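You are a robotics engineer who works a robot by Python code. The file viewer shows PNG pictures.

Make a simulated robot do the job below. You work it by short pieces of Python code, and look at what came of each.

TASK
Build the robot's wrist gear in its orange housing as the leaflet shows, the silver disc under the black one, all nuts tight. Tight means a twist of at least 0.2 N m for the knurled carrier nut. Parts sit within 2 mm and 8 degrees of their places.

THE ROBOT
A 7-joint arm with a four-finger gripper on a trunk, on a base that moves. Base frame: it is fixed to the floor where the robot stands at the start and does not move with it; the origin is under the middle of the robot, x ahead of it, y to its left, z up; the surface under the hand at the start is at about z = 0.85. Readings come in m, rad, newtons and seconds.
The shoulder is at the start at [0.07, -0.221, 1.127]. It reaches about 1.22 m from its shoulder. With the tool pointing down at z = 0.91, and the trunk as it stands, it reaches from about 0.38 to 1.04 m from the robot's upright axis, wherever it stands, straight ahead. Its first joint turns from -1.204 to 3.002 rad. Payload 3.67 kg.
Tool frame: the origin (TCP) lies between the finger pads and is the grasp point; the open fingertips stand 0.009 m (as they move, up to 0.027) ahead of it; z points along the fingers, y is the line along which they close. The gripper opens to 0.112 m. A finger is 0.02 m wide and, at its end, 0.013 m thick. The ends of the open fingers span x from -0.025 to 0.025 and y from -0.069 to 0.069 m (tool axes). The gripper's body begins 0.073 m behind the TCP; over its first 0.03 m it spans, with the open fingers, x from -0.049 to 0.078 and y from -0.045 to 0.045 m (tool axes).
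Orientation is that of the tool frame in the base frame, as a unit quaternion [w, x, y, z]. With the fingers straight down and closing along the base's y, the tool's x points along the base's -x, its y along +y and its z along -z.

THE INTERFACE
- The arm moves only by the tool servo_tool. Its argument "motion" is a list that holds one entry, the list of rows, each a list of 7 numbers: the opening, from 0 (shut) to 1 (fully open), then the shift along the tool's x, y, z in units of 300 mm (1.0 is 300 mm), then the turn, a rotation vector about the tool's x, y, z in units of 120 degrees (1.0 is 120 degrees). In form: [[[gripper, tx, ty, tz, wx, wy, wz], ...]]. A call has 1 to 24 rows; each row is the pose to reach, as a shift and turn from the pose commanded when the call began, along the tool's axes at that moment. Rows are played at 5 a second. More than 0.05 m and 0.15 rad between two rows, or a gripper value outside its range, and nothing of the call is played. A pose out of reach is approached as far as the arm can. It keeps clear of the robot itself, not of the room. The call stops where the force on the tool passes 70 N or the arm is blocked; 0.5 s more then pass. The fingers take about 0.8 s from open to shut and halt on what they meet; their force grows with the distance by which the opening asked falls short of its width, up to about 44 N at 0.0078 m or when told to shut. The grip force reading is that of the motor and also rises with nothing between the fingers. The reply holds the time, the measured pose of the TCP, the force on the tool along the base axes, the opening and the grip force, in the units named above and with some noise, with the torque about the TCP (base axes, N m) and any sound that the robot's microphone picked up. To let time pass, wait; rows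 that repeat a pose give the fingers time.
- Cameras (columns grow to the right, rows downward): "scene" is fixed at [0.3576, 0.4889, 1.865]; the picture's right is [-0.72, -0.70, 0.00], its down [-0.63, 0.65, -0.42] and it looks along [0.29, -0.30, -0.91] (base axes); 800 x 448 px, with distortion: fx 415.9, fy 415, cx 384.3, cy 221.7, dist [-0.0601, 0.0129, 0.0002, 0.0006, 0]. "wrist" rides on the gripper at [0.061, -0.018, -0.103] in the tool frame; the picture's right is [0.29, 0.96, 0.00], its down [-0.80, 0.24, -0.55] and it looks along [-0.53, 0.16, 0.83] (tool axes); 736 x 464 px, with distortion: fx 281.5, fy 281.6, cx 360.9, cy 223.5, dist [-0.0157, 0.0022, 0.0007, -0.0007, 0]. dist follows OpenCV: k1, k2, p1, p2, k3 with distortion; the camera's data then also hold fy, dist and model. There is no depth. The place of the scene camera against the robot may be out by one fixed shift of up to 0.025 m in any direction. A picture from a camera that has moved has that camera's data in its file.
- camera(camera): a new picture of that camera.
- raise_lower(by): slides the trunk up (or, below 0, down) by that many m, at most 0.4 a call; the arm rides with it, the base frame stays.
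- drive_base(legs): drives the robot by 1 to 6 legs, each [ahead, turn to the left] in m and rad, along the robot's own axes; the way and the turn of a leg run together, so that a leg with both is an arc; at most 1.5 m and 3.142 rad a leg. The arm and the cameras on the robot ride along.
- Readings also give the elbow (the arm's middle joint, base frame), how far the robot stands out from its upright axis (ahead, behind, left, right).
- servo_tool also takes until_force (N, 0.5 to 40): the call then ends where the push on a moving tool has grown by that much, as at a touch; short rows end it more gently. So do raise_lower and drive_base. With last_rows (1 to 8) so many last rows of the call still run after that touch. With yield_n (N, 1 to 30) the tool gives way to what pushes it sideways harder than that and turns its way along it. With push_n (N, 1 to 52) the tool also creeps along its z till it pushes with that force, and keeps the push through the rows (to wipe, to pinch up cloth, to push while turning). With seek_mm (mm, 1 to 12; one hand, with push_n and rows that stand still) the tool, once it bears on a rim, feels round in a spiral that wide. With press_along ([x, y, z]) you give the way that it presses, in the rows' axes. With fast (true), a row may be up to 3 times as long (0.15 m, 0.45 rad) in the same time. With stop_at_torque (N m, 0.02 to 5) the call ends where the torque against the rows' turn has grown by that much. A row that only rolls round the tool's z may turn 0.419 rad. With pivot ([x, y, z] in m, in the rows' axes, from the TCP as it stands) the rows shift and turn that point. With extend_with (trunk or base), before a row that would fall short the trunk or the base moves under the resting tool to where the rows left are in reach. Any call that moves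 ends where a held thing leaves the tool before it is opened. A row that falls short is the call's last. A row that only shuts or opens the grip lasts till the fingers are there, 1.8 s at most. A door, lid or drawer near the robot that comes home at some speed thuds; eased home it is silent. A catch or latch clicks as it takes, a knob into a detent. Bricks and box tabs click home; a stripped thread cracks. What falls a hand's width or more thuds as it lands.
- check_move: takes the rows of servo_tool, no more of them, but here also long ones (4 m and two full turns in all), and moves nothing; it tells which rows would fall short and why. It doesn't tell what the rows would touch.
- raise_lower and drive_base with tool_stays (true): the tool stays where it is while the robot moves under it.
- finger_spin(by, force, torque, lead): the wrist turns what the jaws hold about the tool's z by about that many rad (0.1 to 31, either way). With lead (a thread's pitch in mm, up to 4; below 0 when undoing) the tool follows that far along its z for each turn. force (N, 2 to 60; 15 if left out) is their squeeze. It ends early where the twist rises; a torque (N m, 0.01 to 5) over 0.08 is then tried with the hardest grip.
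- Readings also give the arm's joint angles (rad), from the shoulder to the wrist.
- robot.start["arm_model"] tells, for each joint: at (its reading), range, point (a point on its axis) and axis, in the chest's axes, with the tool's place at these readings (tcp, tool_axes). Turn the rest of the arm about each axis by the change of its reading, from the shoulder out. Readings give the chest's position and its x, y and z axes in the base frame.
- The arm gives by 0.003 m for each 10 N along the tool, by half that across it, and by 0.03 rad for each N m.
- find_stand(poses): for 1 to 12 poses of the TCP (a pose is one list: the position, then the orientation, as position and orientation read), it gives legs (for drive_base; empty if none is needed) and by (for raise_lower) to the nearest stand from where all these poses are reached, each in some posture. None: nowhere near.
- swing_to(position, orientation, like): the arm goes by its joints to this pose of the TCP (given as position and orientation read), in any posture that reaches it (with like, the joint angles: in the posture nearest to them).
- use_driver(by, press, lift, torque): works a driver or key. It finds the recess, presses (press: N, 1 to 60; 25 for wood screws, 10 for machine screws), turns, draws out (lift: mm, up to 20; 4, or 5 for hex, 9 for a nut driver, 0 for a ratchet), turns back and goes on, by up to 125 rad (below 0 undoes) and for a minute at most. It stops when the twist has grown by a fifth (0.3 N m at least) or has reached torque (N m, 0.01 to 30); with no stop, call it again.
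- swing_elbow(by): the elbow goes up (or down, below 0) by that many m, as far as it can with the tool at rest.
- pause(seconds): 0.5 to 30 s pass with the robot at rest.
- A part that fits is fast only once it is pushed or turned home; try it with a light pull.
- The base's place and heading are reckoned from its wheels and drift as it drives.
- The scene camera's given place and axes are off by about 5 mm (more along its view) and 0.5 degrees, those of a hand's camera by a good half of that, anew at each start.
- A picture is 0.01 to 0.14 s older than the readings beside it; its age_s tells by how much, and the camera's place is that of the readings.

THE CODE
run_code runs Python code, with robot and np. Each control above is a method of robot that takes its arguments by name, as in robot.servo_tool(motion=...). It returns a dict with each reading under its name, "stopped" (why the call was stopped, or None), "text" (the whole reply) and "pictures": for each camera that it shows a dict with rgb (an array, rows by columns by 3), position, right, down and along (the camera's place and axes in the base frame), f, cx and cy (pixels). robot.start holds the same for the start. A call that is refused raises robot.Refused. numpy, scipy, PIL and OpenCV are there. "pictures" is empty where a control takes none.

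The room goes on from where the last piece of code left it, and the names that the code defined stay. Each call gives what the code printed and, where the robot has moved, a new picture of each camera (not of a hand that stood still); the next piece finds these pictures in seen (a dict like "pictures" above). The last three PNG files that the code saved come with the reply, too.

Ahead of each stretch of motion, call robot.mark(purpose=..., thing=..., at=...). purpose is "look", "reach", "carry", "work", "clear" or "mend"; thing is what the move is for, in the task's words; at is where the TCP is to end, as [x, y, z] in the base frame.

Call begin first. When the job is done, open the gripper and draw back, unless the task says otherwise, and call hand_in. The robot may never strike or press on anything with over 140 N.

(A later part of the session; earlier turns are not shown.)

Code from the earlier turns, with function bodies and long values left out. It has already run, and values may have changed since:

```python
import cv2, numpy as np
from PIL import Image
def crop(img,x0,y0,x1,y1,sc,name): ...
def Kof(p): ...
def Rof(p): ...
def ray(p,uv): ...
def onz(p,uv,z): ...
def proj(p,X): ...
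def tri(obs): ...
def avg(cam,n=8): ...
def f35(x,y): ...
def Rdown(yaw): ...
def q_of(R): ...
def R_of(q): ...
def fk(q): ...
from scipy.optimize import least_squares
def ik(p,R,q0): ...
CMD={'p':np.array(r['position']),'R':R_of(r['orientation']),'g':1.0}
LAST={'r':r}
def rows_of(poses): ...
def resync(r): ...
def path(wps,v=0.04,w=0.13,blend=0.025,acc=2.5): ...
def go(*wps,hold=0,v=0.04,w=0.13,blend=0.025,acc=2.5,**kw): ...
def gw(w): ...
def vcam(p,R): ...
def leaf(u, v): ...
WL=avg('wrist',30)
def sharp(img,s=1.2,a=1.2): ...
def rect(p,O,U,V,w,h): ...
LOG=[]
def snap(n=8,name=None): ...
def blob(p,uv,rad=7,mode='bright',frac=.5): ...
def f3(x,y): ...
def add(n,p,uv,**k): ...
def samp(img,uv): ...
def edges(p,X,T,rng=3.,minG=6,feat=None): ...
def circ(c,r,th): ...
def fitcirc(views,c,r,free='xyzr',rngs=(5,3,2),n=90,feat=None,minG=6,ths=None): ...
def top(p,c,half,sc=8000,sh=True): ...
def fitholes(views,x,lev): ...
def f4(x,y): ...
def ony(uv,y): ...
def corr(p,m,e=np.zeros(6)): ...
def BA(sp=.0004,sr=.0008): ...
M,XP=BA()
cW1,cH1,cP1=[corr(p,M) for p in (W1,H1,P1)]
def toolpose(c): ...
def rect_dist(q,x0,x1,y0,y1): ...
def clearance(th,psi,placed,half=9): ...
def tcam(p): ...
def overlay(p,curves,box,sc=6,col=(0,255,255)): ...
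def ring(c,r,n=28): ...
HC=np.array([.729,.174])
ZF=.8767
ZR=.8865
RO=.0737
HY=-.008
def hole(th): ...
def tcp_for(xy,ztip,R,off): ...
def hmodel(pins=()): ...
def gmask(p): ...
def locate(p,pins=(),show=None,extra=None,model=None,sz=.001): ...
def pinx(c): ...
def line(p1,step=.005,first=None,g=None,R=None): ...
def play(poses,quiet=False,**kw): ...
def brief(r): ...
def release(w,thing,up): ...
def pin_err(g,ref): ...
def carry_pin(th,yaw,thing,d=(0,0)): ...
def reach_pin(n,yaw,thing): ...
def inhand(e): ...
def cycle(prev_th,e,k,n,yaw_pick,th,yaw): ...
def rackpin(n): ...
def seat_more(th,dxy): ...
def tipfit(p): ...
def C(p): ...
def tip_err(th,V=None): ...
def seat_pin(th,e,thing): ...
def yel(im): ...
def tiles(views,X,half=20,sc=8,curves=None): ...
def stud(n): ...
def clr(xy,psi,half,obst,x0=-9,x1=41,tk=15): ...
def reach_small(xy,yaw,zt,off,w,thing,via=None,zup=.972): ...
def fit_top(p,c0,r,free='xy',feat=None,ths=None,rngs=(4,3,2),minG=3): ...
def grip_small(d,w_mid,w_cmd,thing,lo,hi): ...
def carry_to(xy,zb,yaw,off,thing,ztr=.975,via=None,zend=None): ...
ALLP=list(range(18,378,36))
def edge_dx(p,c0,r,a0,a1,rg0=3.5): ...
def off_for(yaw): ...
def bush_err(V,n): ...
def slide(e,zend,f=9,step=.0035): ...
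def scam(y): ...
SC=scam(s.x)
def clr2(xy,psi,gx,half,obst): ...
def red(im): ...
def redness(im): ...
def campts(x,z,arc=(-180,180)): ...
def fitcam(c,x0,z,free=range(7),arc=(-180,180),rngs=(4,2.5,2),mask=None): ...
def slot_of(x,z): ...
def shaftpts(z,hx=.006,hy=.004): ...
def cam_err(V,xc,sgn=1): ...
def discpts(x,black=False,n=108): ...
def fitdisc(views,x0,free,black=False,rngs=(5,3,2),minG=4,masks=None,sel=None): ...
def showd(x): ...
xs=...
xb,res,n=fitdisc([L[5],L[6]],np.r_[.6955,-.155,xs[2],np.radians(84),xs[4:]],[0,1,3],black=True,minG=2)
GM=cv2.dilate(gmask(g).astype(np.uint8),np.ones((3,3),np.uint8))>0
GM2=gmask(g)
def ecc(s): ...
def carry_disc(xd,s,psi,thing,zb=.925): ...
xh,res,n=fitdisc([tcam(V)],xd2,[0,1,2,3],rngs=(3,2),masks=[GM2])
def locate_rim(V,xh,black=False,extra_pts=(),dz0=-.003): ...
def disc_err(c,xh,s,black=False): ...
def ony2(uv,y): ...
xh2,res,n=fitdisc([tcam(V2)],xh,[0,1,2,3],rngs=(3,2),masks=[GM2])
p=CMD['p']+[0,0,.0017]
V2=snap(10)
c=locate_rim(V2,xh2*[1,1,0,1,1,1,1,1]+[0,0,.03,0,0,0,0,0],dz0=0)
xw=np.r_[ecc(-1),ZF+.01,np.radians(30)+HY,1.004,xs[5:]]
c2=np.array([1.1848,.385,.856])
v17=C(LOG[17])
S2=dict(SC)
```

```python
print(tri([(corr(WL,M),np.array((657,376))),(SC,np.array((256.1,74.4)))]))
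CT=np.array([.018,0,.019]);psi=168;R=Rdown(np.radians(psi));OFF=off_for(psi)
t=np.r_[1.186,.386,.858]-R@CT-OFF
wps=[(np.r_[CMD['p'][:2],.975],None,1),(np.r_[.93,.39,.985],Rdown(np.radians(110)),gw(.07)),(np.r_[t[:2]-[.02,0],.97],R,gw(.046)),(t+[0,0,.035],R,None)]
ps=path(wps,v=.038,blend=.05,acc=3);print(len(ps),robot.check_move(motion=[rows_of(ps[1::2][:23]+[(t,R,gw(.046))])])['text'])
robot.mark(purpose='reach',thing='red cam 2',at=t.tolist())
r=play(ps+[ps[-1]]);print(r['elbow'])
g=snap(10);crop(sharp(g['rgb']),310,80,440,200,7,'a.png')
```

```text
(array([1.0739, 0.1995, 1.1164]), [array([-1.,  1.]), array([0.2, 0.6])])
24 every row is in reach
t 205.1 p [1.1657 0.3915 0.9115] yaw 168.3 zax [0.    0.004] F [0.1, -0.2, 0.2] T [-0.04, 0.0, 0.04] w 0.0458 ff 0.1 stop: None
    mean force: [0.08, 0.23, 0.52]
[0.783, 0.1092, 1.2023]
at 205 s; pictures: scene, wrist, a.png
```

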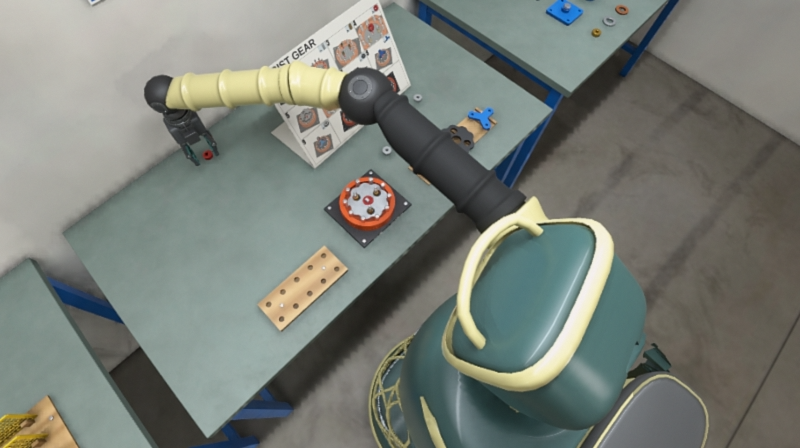

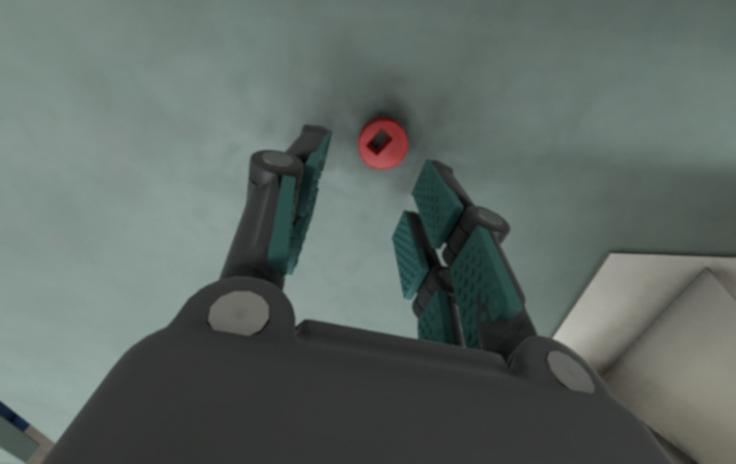

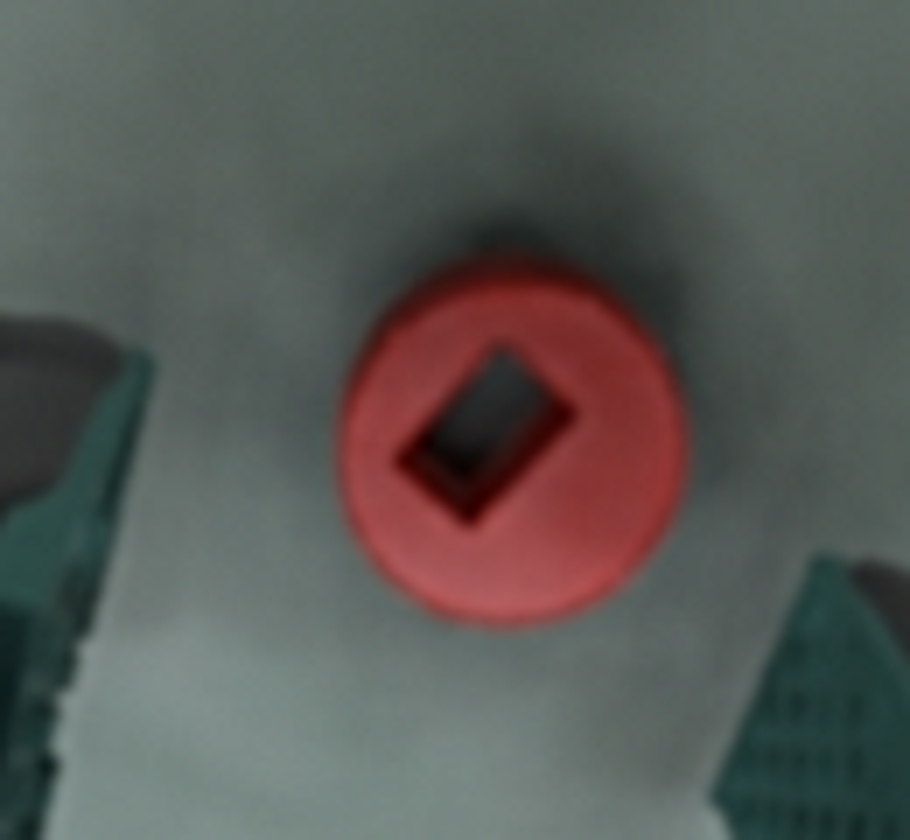

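```python
c=tcam(g);cc=onz(c,(383,144.5),.054)
x,res,n=fitcam(c,[cc[0],cc[1],np.radians(295),.014,.003,.0041,.0061],.054);print(x*[1e3,1e3,57.3,1e3,1e3,1e3,1e3],res,n)
k=.014/x[3];P=c['position']+(np.r_[x[:2],.054]-c['position'])*k;print(P)
Pw=CMD['p']+CMD['R']@P
psi=168+298-np.degrees(x[2]);R=Rdown(np.radians(psi));CT=np.array([.018,0,.0215]);t=Pw-R@CT;print(psi,t)
robot.mark(purpose='reach',thing='red cam 2',at=t.tolist())
r=go((t+[0,0,.014],R,None),(t,R,gw(.042)),v=.012,blend=.006,acc=2)
g=snap(8);c=tcam(g);x,res,n=fitcam(c,np.r_[CT[:2],np.radians(298),x[3:]*k],CT[2],rngs=(6,3,2));print(x*[1e3,1e3,57.3,1e3,1e3,1e3,1e3],res,n)
Image.fromarray(overlay(c,[campts(x,CT[2])[0]],(325,105,435,205),7)).save('a.png')
```

```text
[ 16.0533   5.7205 294.9673  14.2995   2.9071   3.9123   5.9723] 0.1395101775921952 75
[0.017  0.0052 0.0507]
171.0544467228371 [1.1639 0.3843 0.8818]
t 206.6 p [1.1634 0.385  0.8815] yaw 171.3 zax [-0.002  0.002] F [0.9, 0.1, -0.2] T [0.0, 0.02, -0.01] w 0.0419 ff 0.1 stop: None
[ 18.4563   0.4266 297.1604  13.8576   2.8324   3.881    5.8832] 0.1172850252960476 76
at 207 s; pictures: scene, wrist, a.png
```

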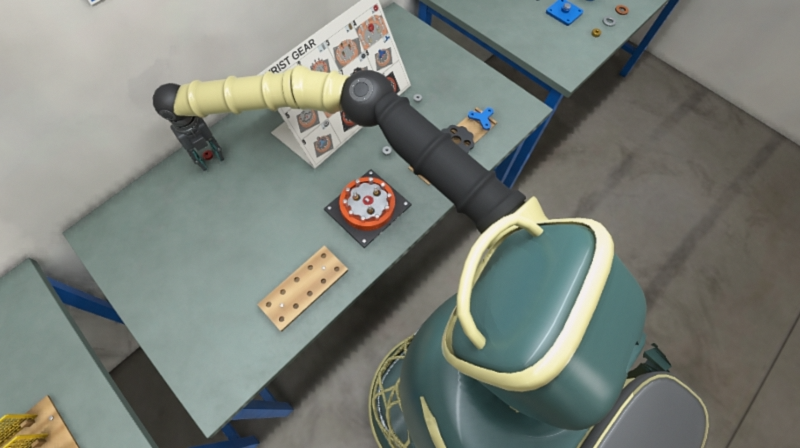

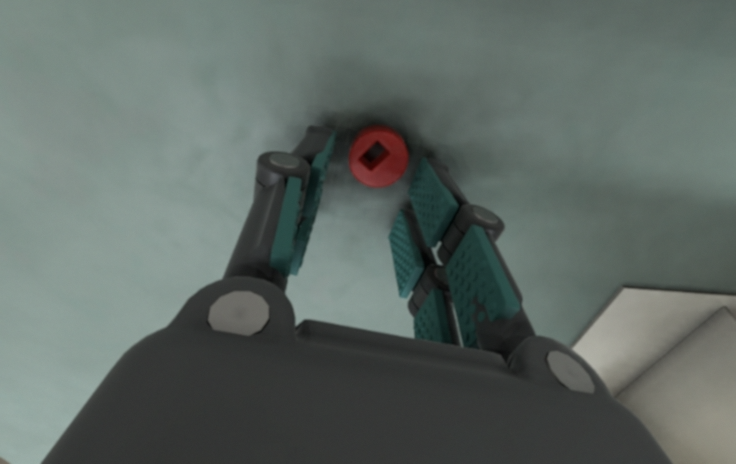

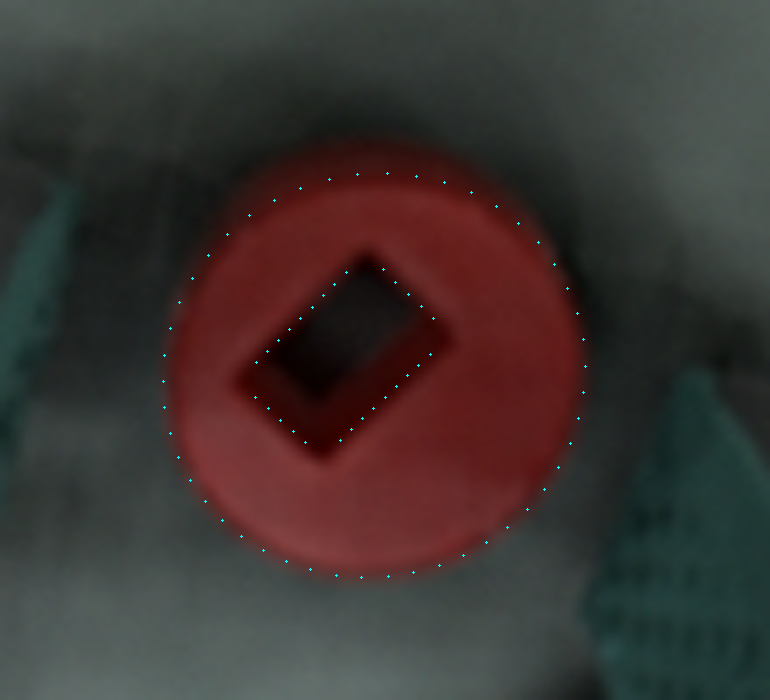

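```python
R=CMD['R'];p=CMD['p']+R@[0,.0005,.001]
r=play([(p,R,gw(.036)),(p,R,gw(.019))]);assert .026<r['gripper_width']<.03
g2=snap(8);c=tcam(g2);xc,res,n=fitcam(c,np.r_[.018,0,x[2:]],.0217,free=[0,1,2,3],arc=(-70,70));print(xc*[1e3,1e3,57.3,1e3,1e3,1e3,1e3],res,n)
ZT=.0217
xc,res,n=fitcam(c,xc,ZT,arc=(-70,70),rngs=(2,2));print(xc*[1e3,1e3,57.3,1e3,1e3,1e3,1e3],res,n)
psi=-90+np.degrees(HY)-180+np.degrees(xc[2]);print(psi)
OFF=off_for(psi)
V=carry_to(HC,.904,psi,slot_of(xc,ZT+.01),'red cam 2',zend=.918,via=[(np.r_[.93,.39,.985],Rdown(np.radians(95)),None)])
def hmodel(pins=()):
    X,T=circ(np.r_[HC,ZR],RO,np.linspace(0,2*np.pi,4,endpoint=False));return X,T
xw=np.r_[ecc(-1),ZF+.01,np.radians(30)+HY,1.004,xs[5:]]
c=locate(V,pins=ALLP);print(c['fit'])
e,da=cam_err(V,xc,-1)
```

```text
t 207.5 p [1.1627 0.3842 0.881 ] yaw 171.3 zax [-0.002  0.002] F [0.9, 0.1, -0.2] T [0.0, 0.01, -0.04] w 0.028 ff 43.4 stop: None
[ 18.5959  -0.2177 296.8711  13.934    2.8324   3.881    5.8832] 0.17885100289319245 65
[ 18.8577  -0.1991 296.7628  13.7435   2.7084   3.9444   5.6095] 0.16973426619373538 66
26.28261422968069
t 214.0 p [0.7463 0.1859 0.9339] yaw 26.5 zax [-0.004  0.001] F [0.0, 0.4, 0.7] T [0.02, -0.01, 0.0] w 0.028 ff 43.5 stop: None
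(array([-0.7197, -0.254 , -1.8977]), 33, 0.06, 31)
(array([-0.7197, -0.254 , -1.8977]), 33, 0.06, 31) [-0.2597 -0.7425 -0.8977] cam [ 18.6928  -0.409  300.8511] 0.23937834008085904 e [-0.751  -0.3482  6.1398] dang -4.090953309164647
at 214 s; pictures: scene, wrist, a.png
```

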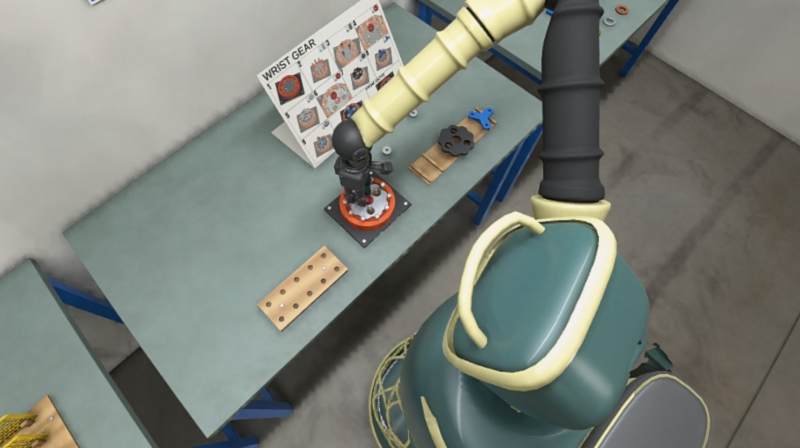

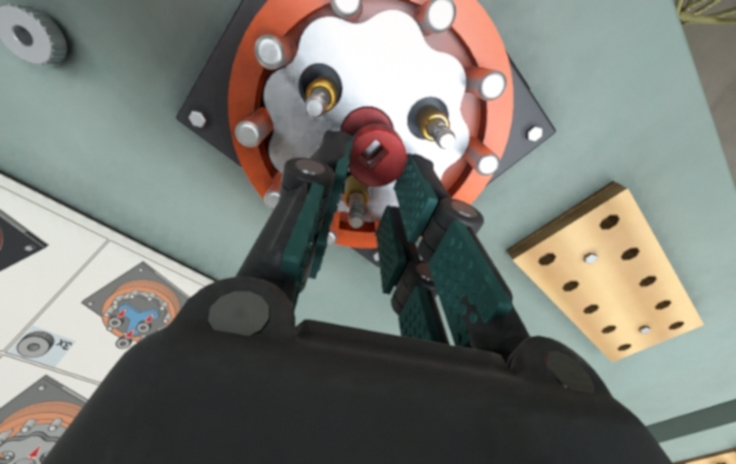

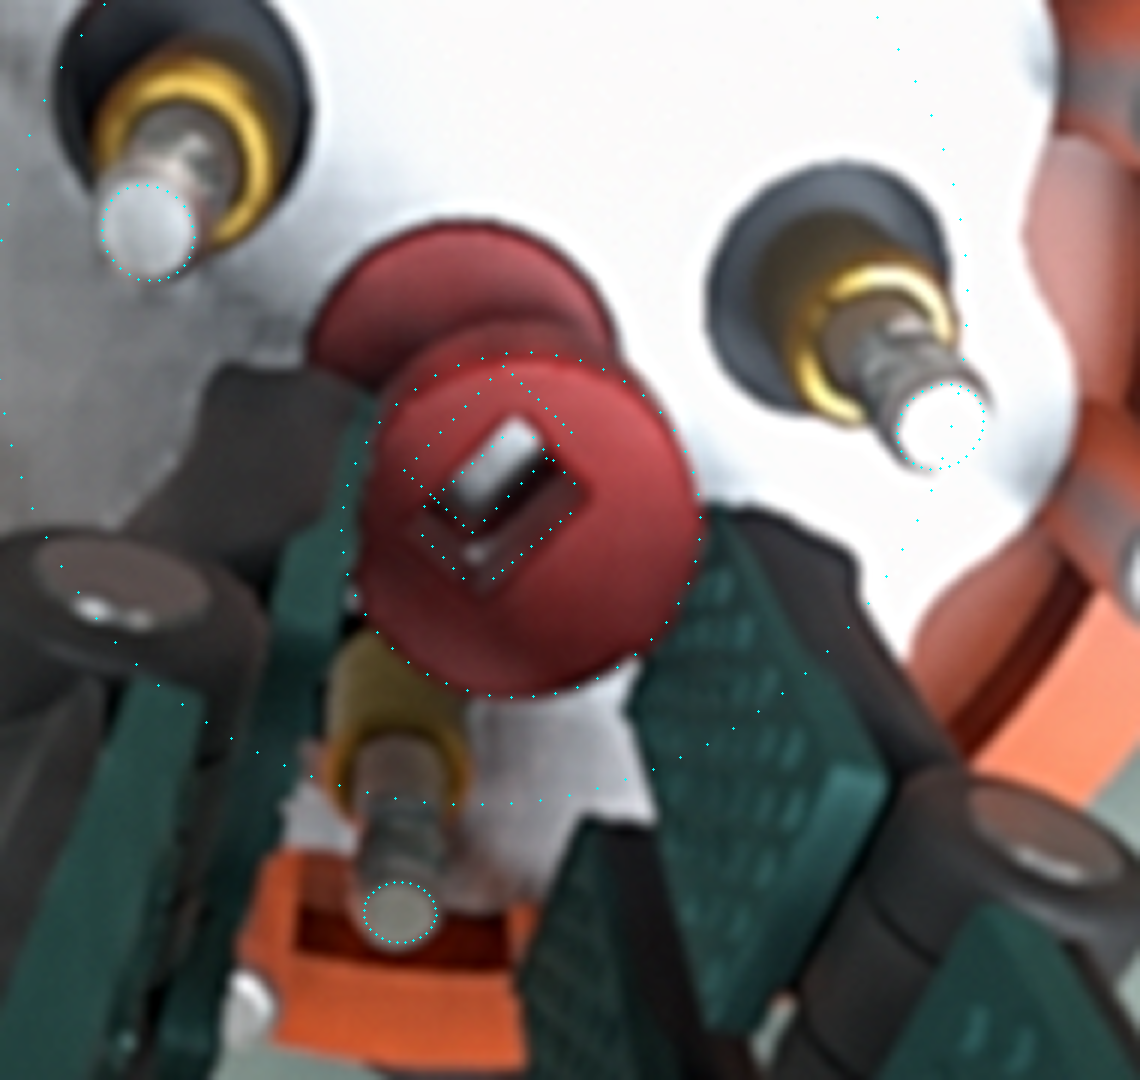

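```python
Vh=avg('wrist',24)
def enh(p,box,sc,curves):
    x0,y0,x1,y1=box;f=p['rgb'][y0:y1,x0:x1].astype(np.float32);f=f+1.5*(f-cv2.GaussianBlur(f,(0,0),1.2))
    f=np.clip((np.clip(f,0,255)/np.percentile(f[...,0],90))**.8*220,0,255).astype(np.uint8)
    im=cv2.resize(f,None,fx=sc,fy=sc,interpolation=cv2.INTER_CUBIC)
    for X in curves:
        for u in (proj(tcam(p),X)-[x0,y0]+.5)*sc-.5: cv2.circle(im,(int(round(u[0])),int(round(u[1]))),2,(0,255,255),-1)
    return im
xq=np.array([.0187,-.0002,np.radians(297),.0139,.0029,.004,.006])
Image.fromarray(np.hstack([enh(p,(345,120,412,192),12,[campts(xq,ZT)[0]]) for p in (g2,Vh)])).save('a.png')
for p in (g2,Vh):
    x,res,n=fitcam(tcam(p),xq,ZT,free=[0,1,2],arc=(-180,180),rngs=(2,1.5),mask=lambda X:X[:,1]>-.011);print(x*[1e3,1e3,57.3,1e3,1e3,1e3,1e3],res,n)
```

```text
[ 18.4193  -0.1744 296.6796  13.9      2.9      4.       6.    ] 0.1420470592015216 57
[ 18.5648  -0.3319 296.0507  13.9      2.9      4.       6.    ] 0.19972191183476157 60
at 214 s; pictures: a.png
```

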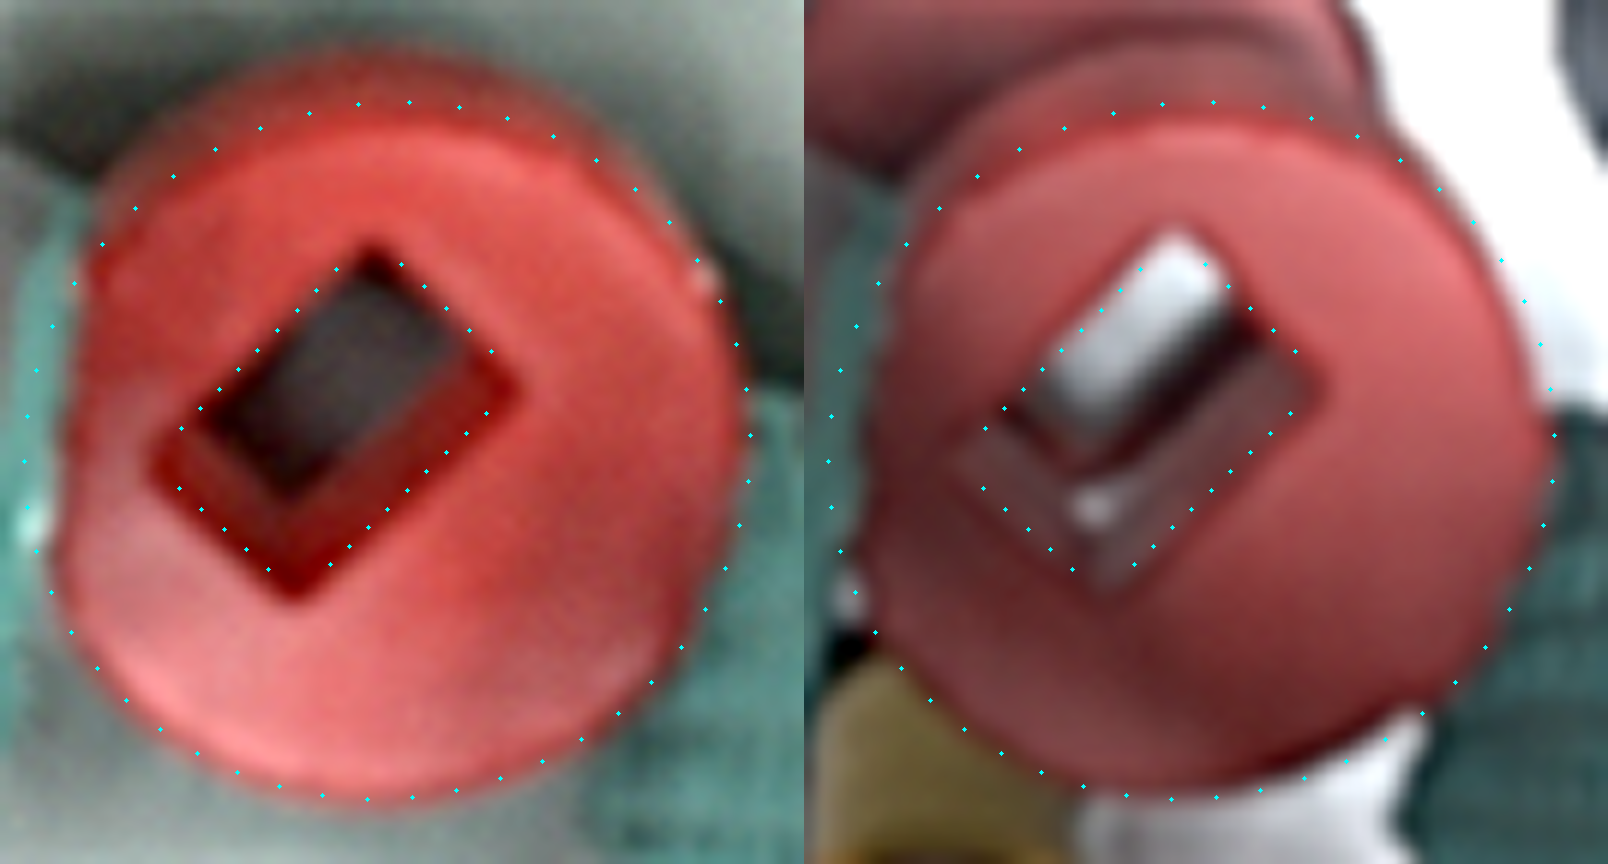

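```python
xq=np.array([.01845,-.0002,np.radians(296.7),.0139,.0029,.004,.006])
def locate2(V,sz=.0015):
    c=C(V);X,T=circ(np.r_[HC,ZR],RO,np.linspace(0,2*np.pi,200,endpoint=False));gm=gmask(V);d=np.zeros(3)
    a0=np.arctan2(*(HC-c['position'][:2])[::-1]);dd=np.linalg.norm(HC-c['position'][:2])
    if dd>RO*.9:
        lim=np.pi-np.arccos(min(1,RO/dd))-.1;X,T=circ(np.r_[HC,ZR],RO,a0+np.linspace(-lim,lim,200))
    for rg in (5,3,2):
        e_,n,ok=edges(c,X-d,T,rg,5,feat=lambda im:im[...,0]-im[...,2]*.8)
        ui=np.clip(e_.round().astype(int),0,[735,463]);ok&=~gm[ui[:,1],ui[:,0]]|(np.arange(len(X))<0)
        f=lambda y:np.r_[((proj(c,X-y/1000)-e_)*n).sum(1)[ok],y[2]/1000/sz*.3]
        s=least_squares(f,d*1000,loss='cauchy',f_scale=.3);d=s.x/1000
    c['position']=c['position']+d;c['fit']=(d*1000,int(ok.sum()),round(float(np.median(abs(s.fun))),2));return c
c=locate2(V);tp,tR=toolpose(c);e=tp+tR@slot_of(xq,ZT+.01)-np.r_[HC,.896];print(c['fit'],e*1000)
z0=CMD['p'][2]
r=slide(e,z0-(e[2]+.896-ZF-.01)-.003,f=6,step=.0025)
V2=snap(8);c=locate2(V2);tp,tR=toolpose(c);e2=tp+tR@slot_of(xq,ZT+.01)-np.r_[HC,ZF+.01];print(c['fit'],e2*1000)
Image.fromarray(enh(V2,(320,95,440,215),7,[campts(xq,ZT)[0]])).save('a.png')
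```

```text
(array([-0.7124, -0.2475, -1.884 ]), 61, 0.09) [-0.425  -0.2468  6.1527]
t 215.0 p [0.7448 0.1871 0.934 ] yaw 26.5 zax [-0.002 -0.   ] F [-0.2, 0.0, -0.4] T [-0.02, 0.03, 0.03] w 0.028 ff 43.4 stop: stopped in row 3: the force on the tool changed by as much as was aske
(array([-0.484 ,  0.1152, -0.8079]), 64, 0.09) [ 0.1121  0.2342 15.1731]
at 215 s; pictures: scene, wrist, a.png
```

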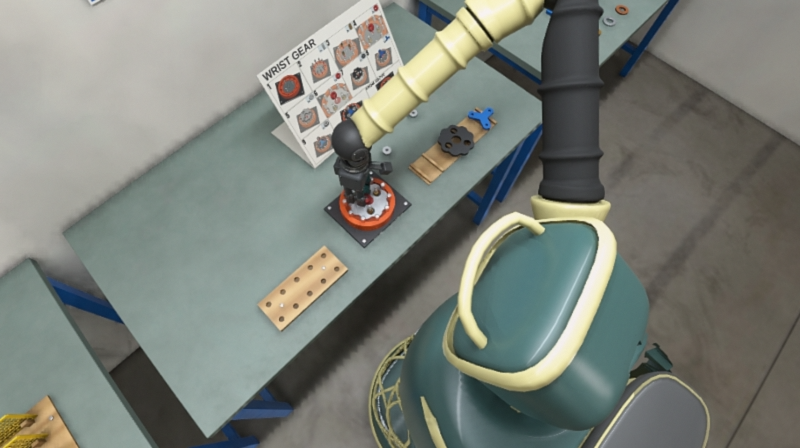

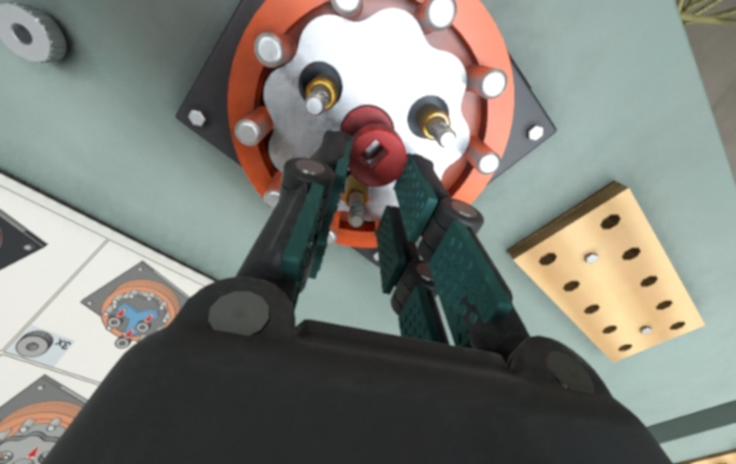

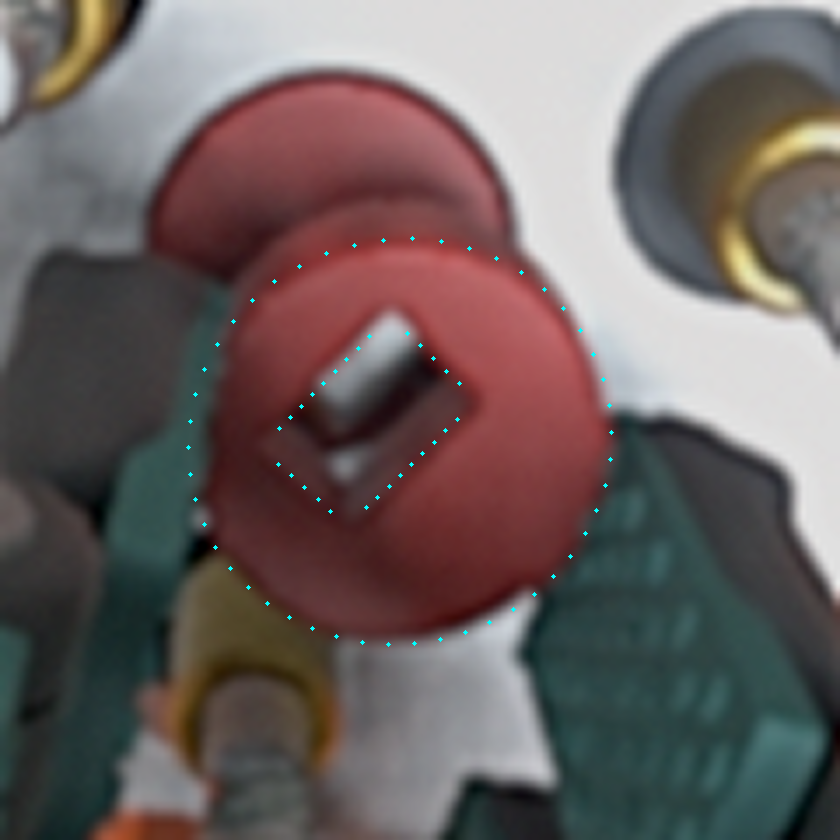

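```python
print(CMD['p'])
robot.mark(purpose='mend',thing='red cam 2',at=(CMD['p']+CMD['R']@[.002,0,.004]).tolist())
p_al=CMD['p'].copy();R=CMD['R'];gq=CMD['g']
p1=p_al+R@[.002,0,-.0005]
r=play([(p1,R,gq),(p1-[0,0,.0015],R,gq),(p1-[0,0,.003],R,gq),(p1-[0,0,.0045],R,gq)],until_force=4)
V2=snap(8);c=locate2(V2);tp,tR=toolpose(c);e2=tp+tR@slot_of(xq,ZT+.01)-np.r_[HC,.896];print(c['fit'],tp,e2*1000,'in tool axes',tR.T@e2*1000)
crop(sharp(V2['rgb']),290,100,520,290,5,'a.png')
```

```text
[0.7457 0.1859 0.9333]
t 216.2 p [0.7437 0.1856 0.9318] yaw 26.5 zax [-0.002 -0.   ] F [0.9, -0.3, -0.2] T [0.0, 0.0, -0.01] w 0.028 ff 43.3 stop: None
(array([ 0.2381, -0.2875, -0.4154]), 62, 0.07) [0.7446 0.1842 0.9299] [-0.9319 -1.0493  2.2498] in tool axes [ 1.3059 -0.5198 -2.2485]
at 216 s; pictures: scene, wrist, a.png
```

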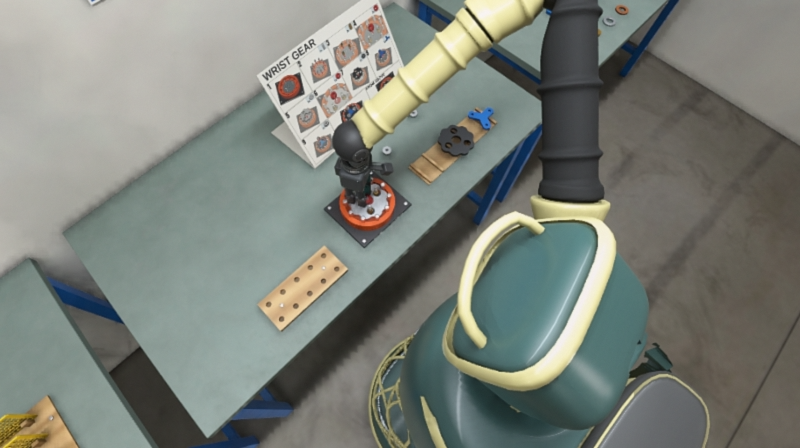

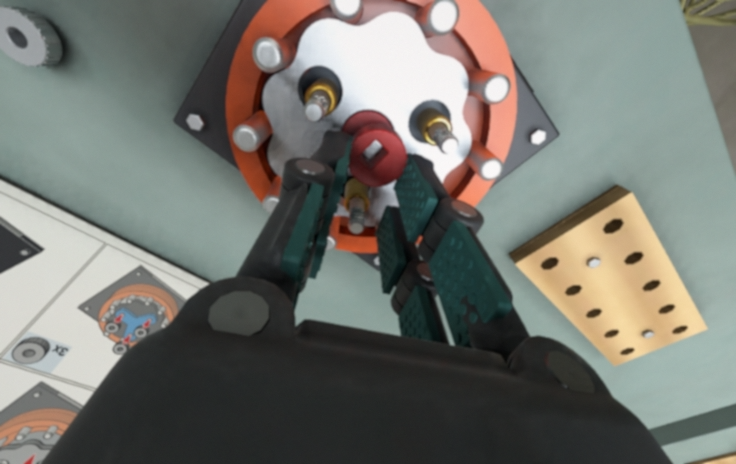

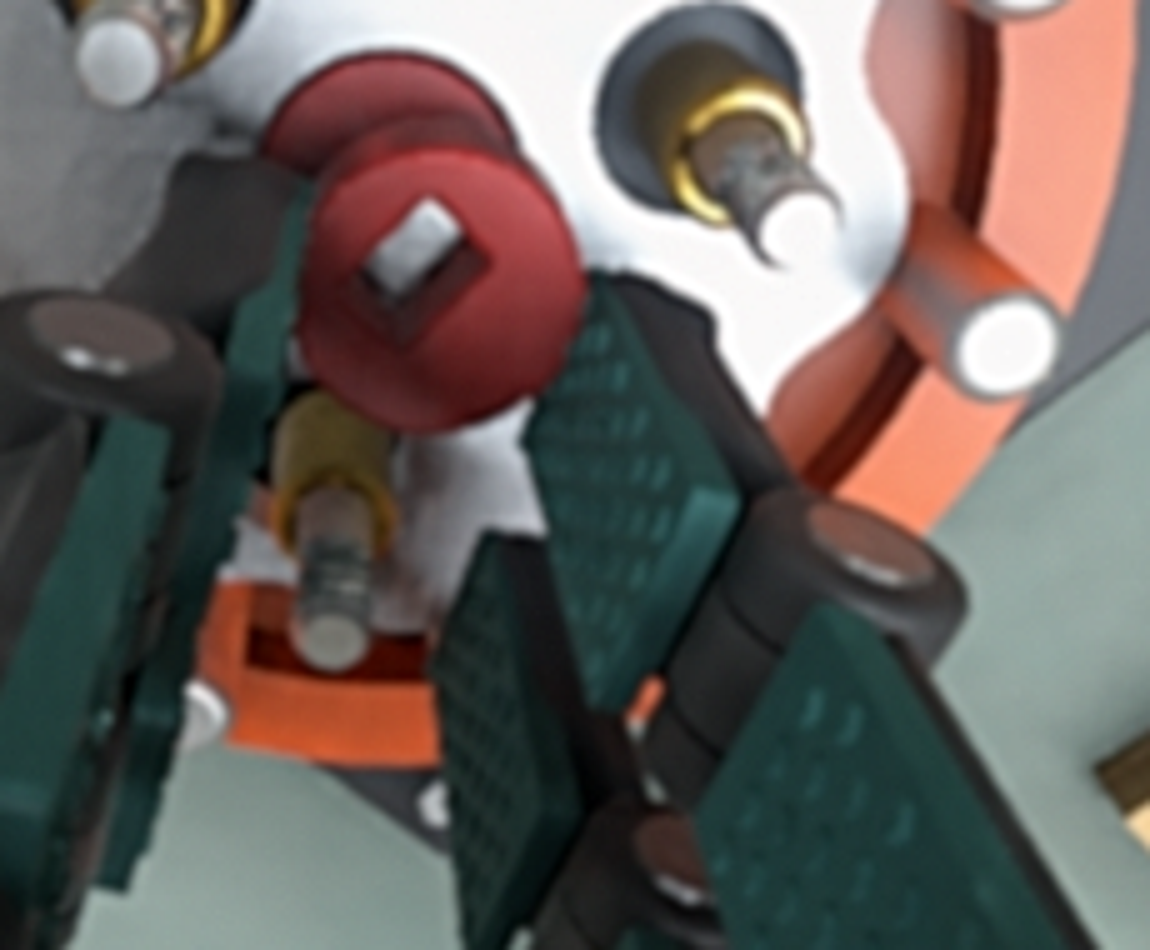

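```python
z0=CMD['p'][2];xy=CMD['p'][:2]-e2[:2];zend=z0-(e2[2]+.896-ZF-.01)-.003
robot.mark(purpose='carry',thing='red cam 2',at=[xy[0],xy[1],zend+.003])
r=play([(np.r_[xy,z],R,gq) for z in np.r_[z0,np.linspace(z0-.001,zend,7)]],until_force=8)
V2=snap(8);c=locate2(V2);tp,tR=toolpose(c);e3=tp+tR@slot_of(xq,ZT+.01)-np.r_[HC,ZF+.01];print(c['fit'],tp,e3*1000)
Image.fromarray(enh(V2,(320,95,440,215),7,[campts(xq,ZT)[0]])).save('a.png')
```

```text
t 218.3 p [0.7438 0.1861 0.9208] yaw 26.6 zax [-0.003 -0.005] F [0.4, -2.1, 1.4] T [-0.09, 0.01, 0.04] w 0.028 ff 43.2 stop: stopped in row 8: the force on the tool changed by as much as was aske
(array([-0.5118, -0.7852, -0.2859]), 59, 0.05) [0.7448 0.1848 0.9208] [-0.7828 -0.7502  2.5512]
at 218 s; pictures: scene, wrist, a.png
```

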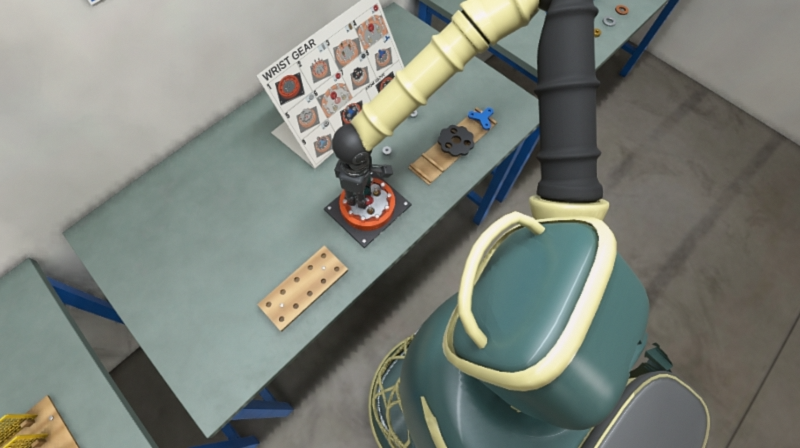

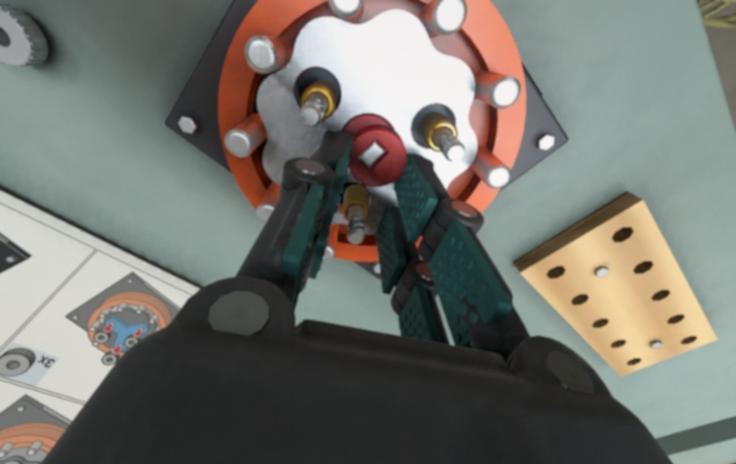

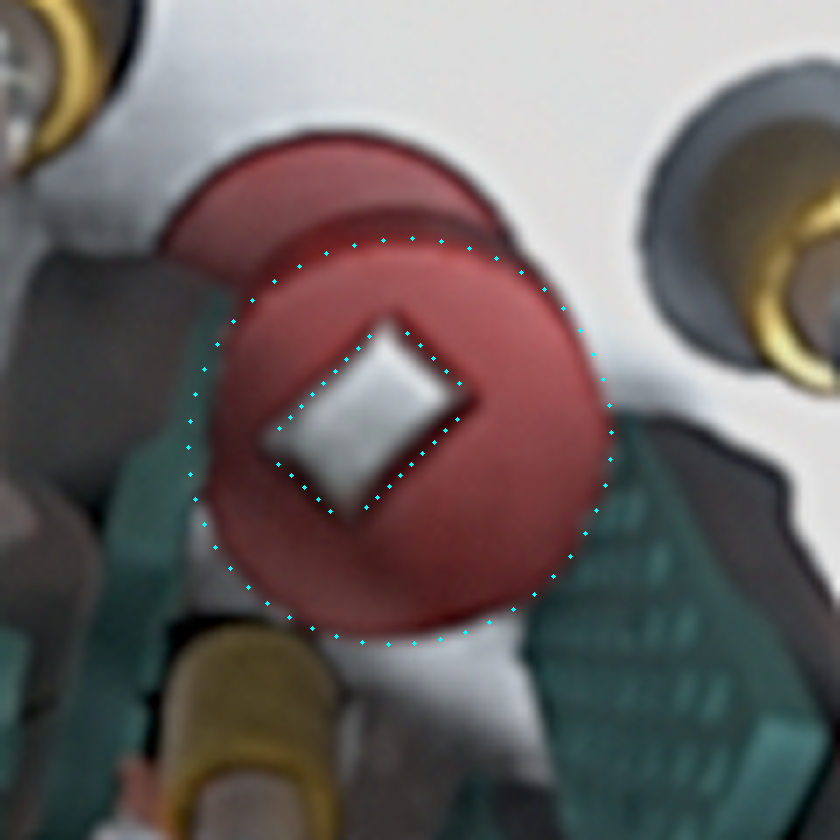

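```python
r=release(.032,'red cam 2',.97);brief(r)
V2=snap(10);c=locate2(V2)
xcam2=np.r_[ecc(1),np.radians(-90)+HY,.014,.003,.004,.006]
Image.fromarray(overlay(c,[campts(xcam2,ZF+.02)[0],ring(np.r_[ecc(1),ZF+.01],.014),ring(np.r_[ecc(-1),ZF+.01],.014)],(325,100,435,205),7)).save('b.png')
for z in (.0190,.020,.022):
    x,res,n=fitcam(c,xcam2,ZF+z,free=[0,1,3],rngs=(3,2),mask=lambda X:np.hypot(X[:,0]-HC[0],X[:,1]-HC[1]-.003)>.012);print(z,(x[:2]-ecc(1))*1000,x[3]*1000,res,n)
for ps_ in (34.2,54.2,74.2,94.2):
    print(ps_,'place yaw',ps_+(30-84.2),ps_+(150-84.2))
```

```text
t 218.8 p [0.744  0.1873 0.9205] yaw 26.0 zax [0.006 0.001] F [-1.0, 0.1, -1.0] T [-0.03, 0.03, 0.0] w 0.0322 ff 0.4 stop: None
    mean force: [-0.1, -0.21, 0.25]
0.019 [-0.1165  0.1634] 14.169721453466071 0.27117353911802544 48
0.02 [-0.3627 -0.124 ] 14.05628326961251 0.27019936108205156 48
0.022 [-0.8511 -0.7017] 13.837365389290705 0.2683475862355055 48
34.2 place yaw -20.0 100.0
54.2 place yaw 0.0 120.0
74.2 place yaw 20.0 140.0
94.2 place yaw 40.0 160.0
at 219 s; pictures: scene, wrist, b.png
```

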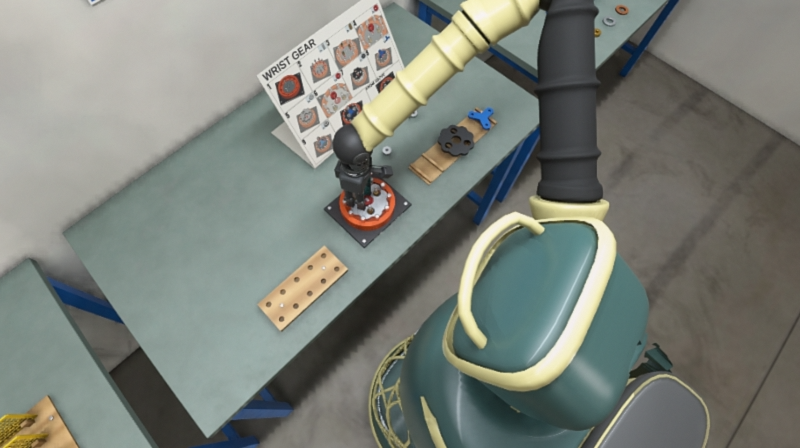

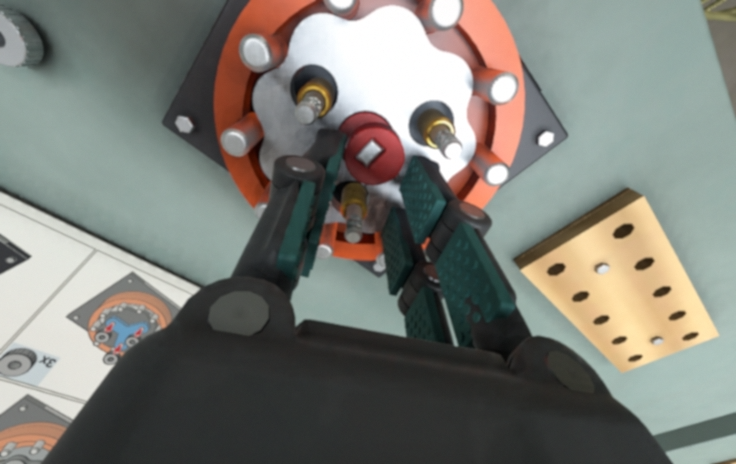

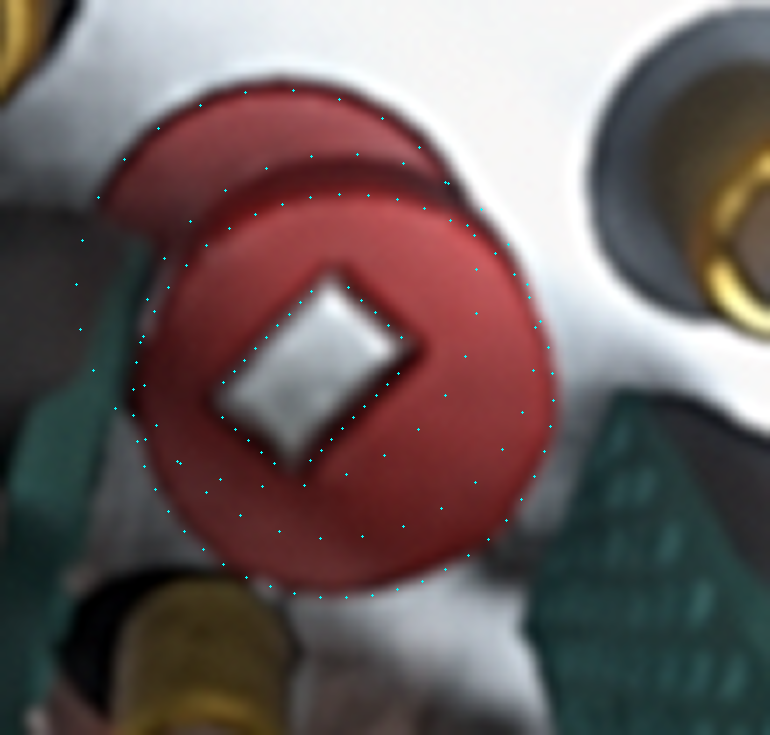

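```python
psi=np.degrees(xb[3])-10;R=Rdown(np.radians(psi));OFF=off_for(psi)
t=np.r_[xb[:2]+[0,.001],.871]-R@[0,-.0008,.008]-OFF;print(psi,t)
p=CMD['p']+CMD['R']@[.0013,0,0];R0=CMD['R'];g0=CMD['g']
robot.mark(purpose='clear',thing='red cam 2',at=[p[0],p[1],.95])
r=play([(p,R0,g0),(p+[0,0,.003],R0,g0),(p+[0,0,.010],R0,g0),(p+[0,0,.022],R0,g0)],quiet=True)
robot.mark(purpose='reach',thing='black disc',at=t.tolist())
r=go((np.r_[p[:2],.978],None,None),(np.r_[t[:2]+[0,.04],.96],R,1),(t+[0,0,.018],R,1),v=.033,blend=.02,acc=3,hold=1)
g=snap(12);c=tcam(g)
xd=np.r_[0,-.0008,.026,np.radians(psi+180)-xb[3],1.0,xs[5:]]
xd,res,n=fitdisc([c],xd,[0,1,2,3],black=True,rngs=(9,5,3,2),masks=[GM],minG=3);print(showd(xd),res,n)
Image.fromarray(overlay(c,[discpts(xd,True)[0]],(190,0,540,320),4)).save('a.png')
```

```text
74.20478176928535 [ 0.6926 -0.1555  0.878 ]
t 223.6 p [ 0.6921 -0.1553  0.8969] yaw 74.1 zax [0.002 0.007] F [0.4, 0.6, 0.1] T [-0.03, -0.03, 0.01] w 0.1104 ff 0.1 stop: None
[ -0.0014  -0.0006   0.0273 169.7724   1.       6.4013  14.2069  10.402 ] 0.17 141
at 224 s; pictures: scene, wrist, a.png
```

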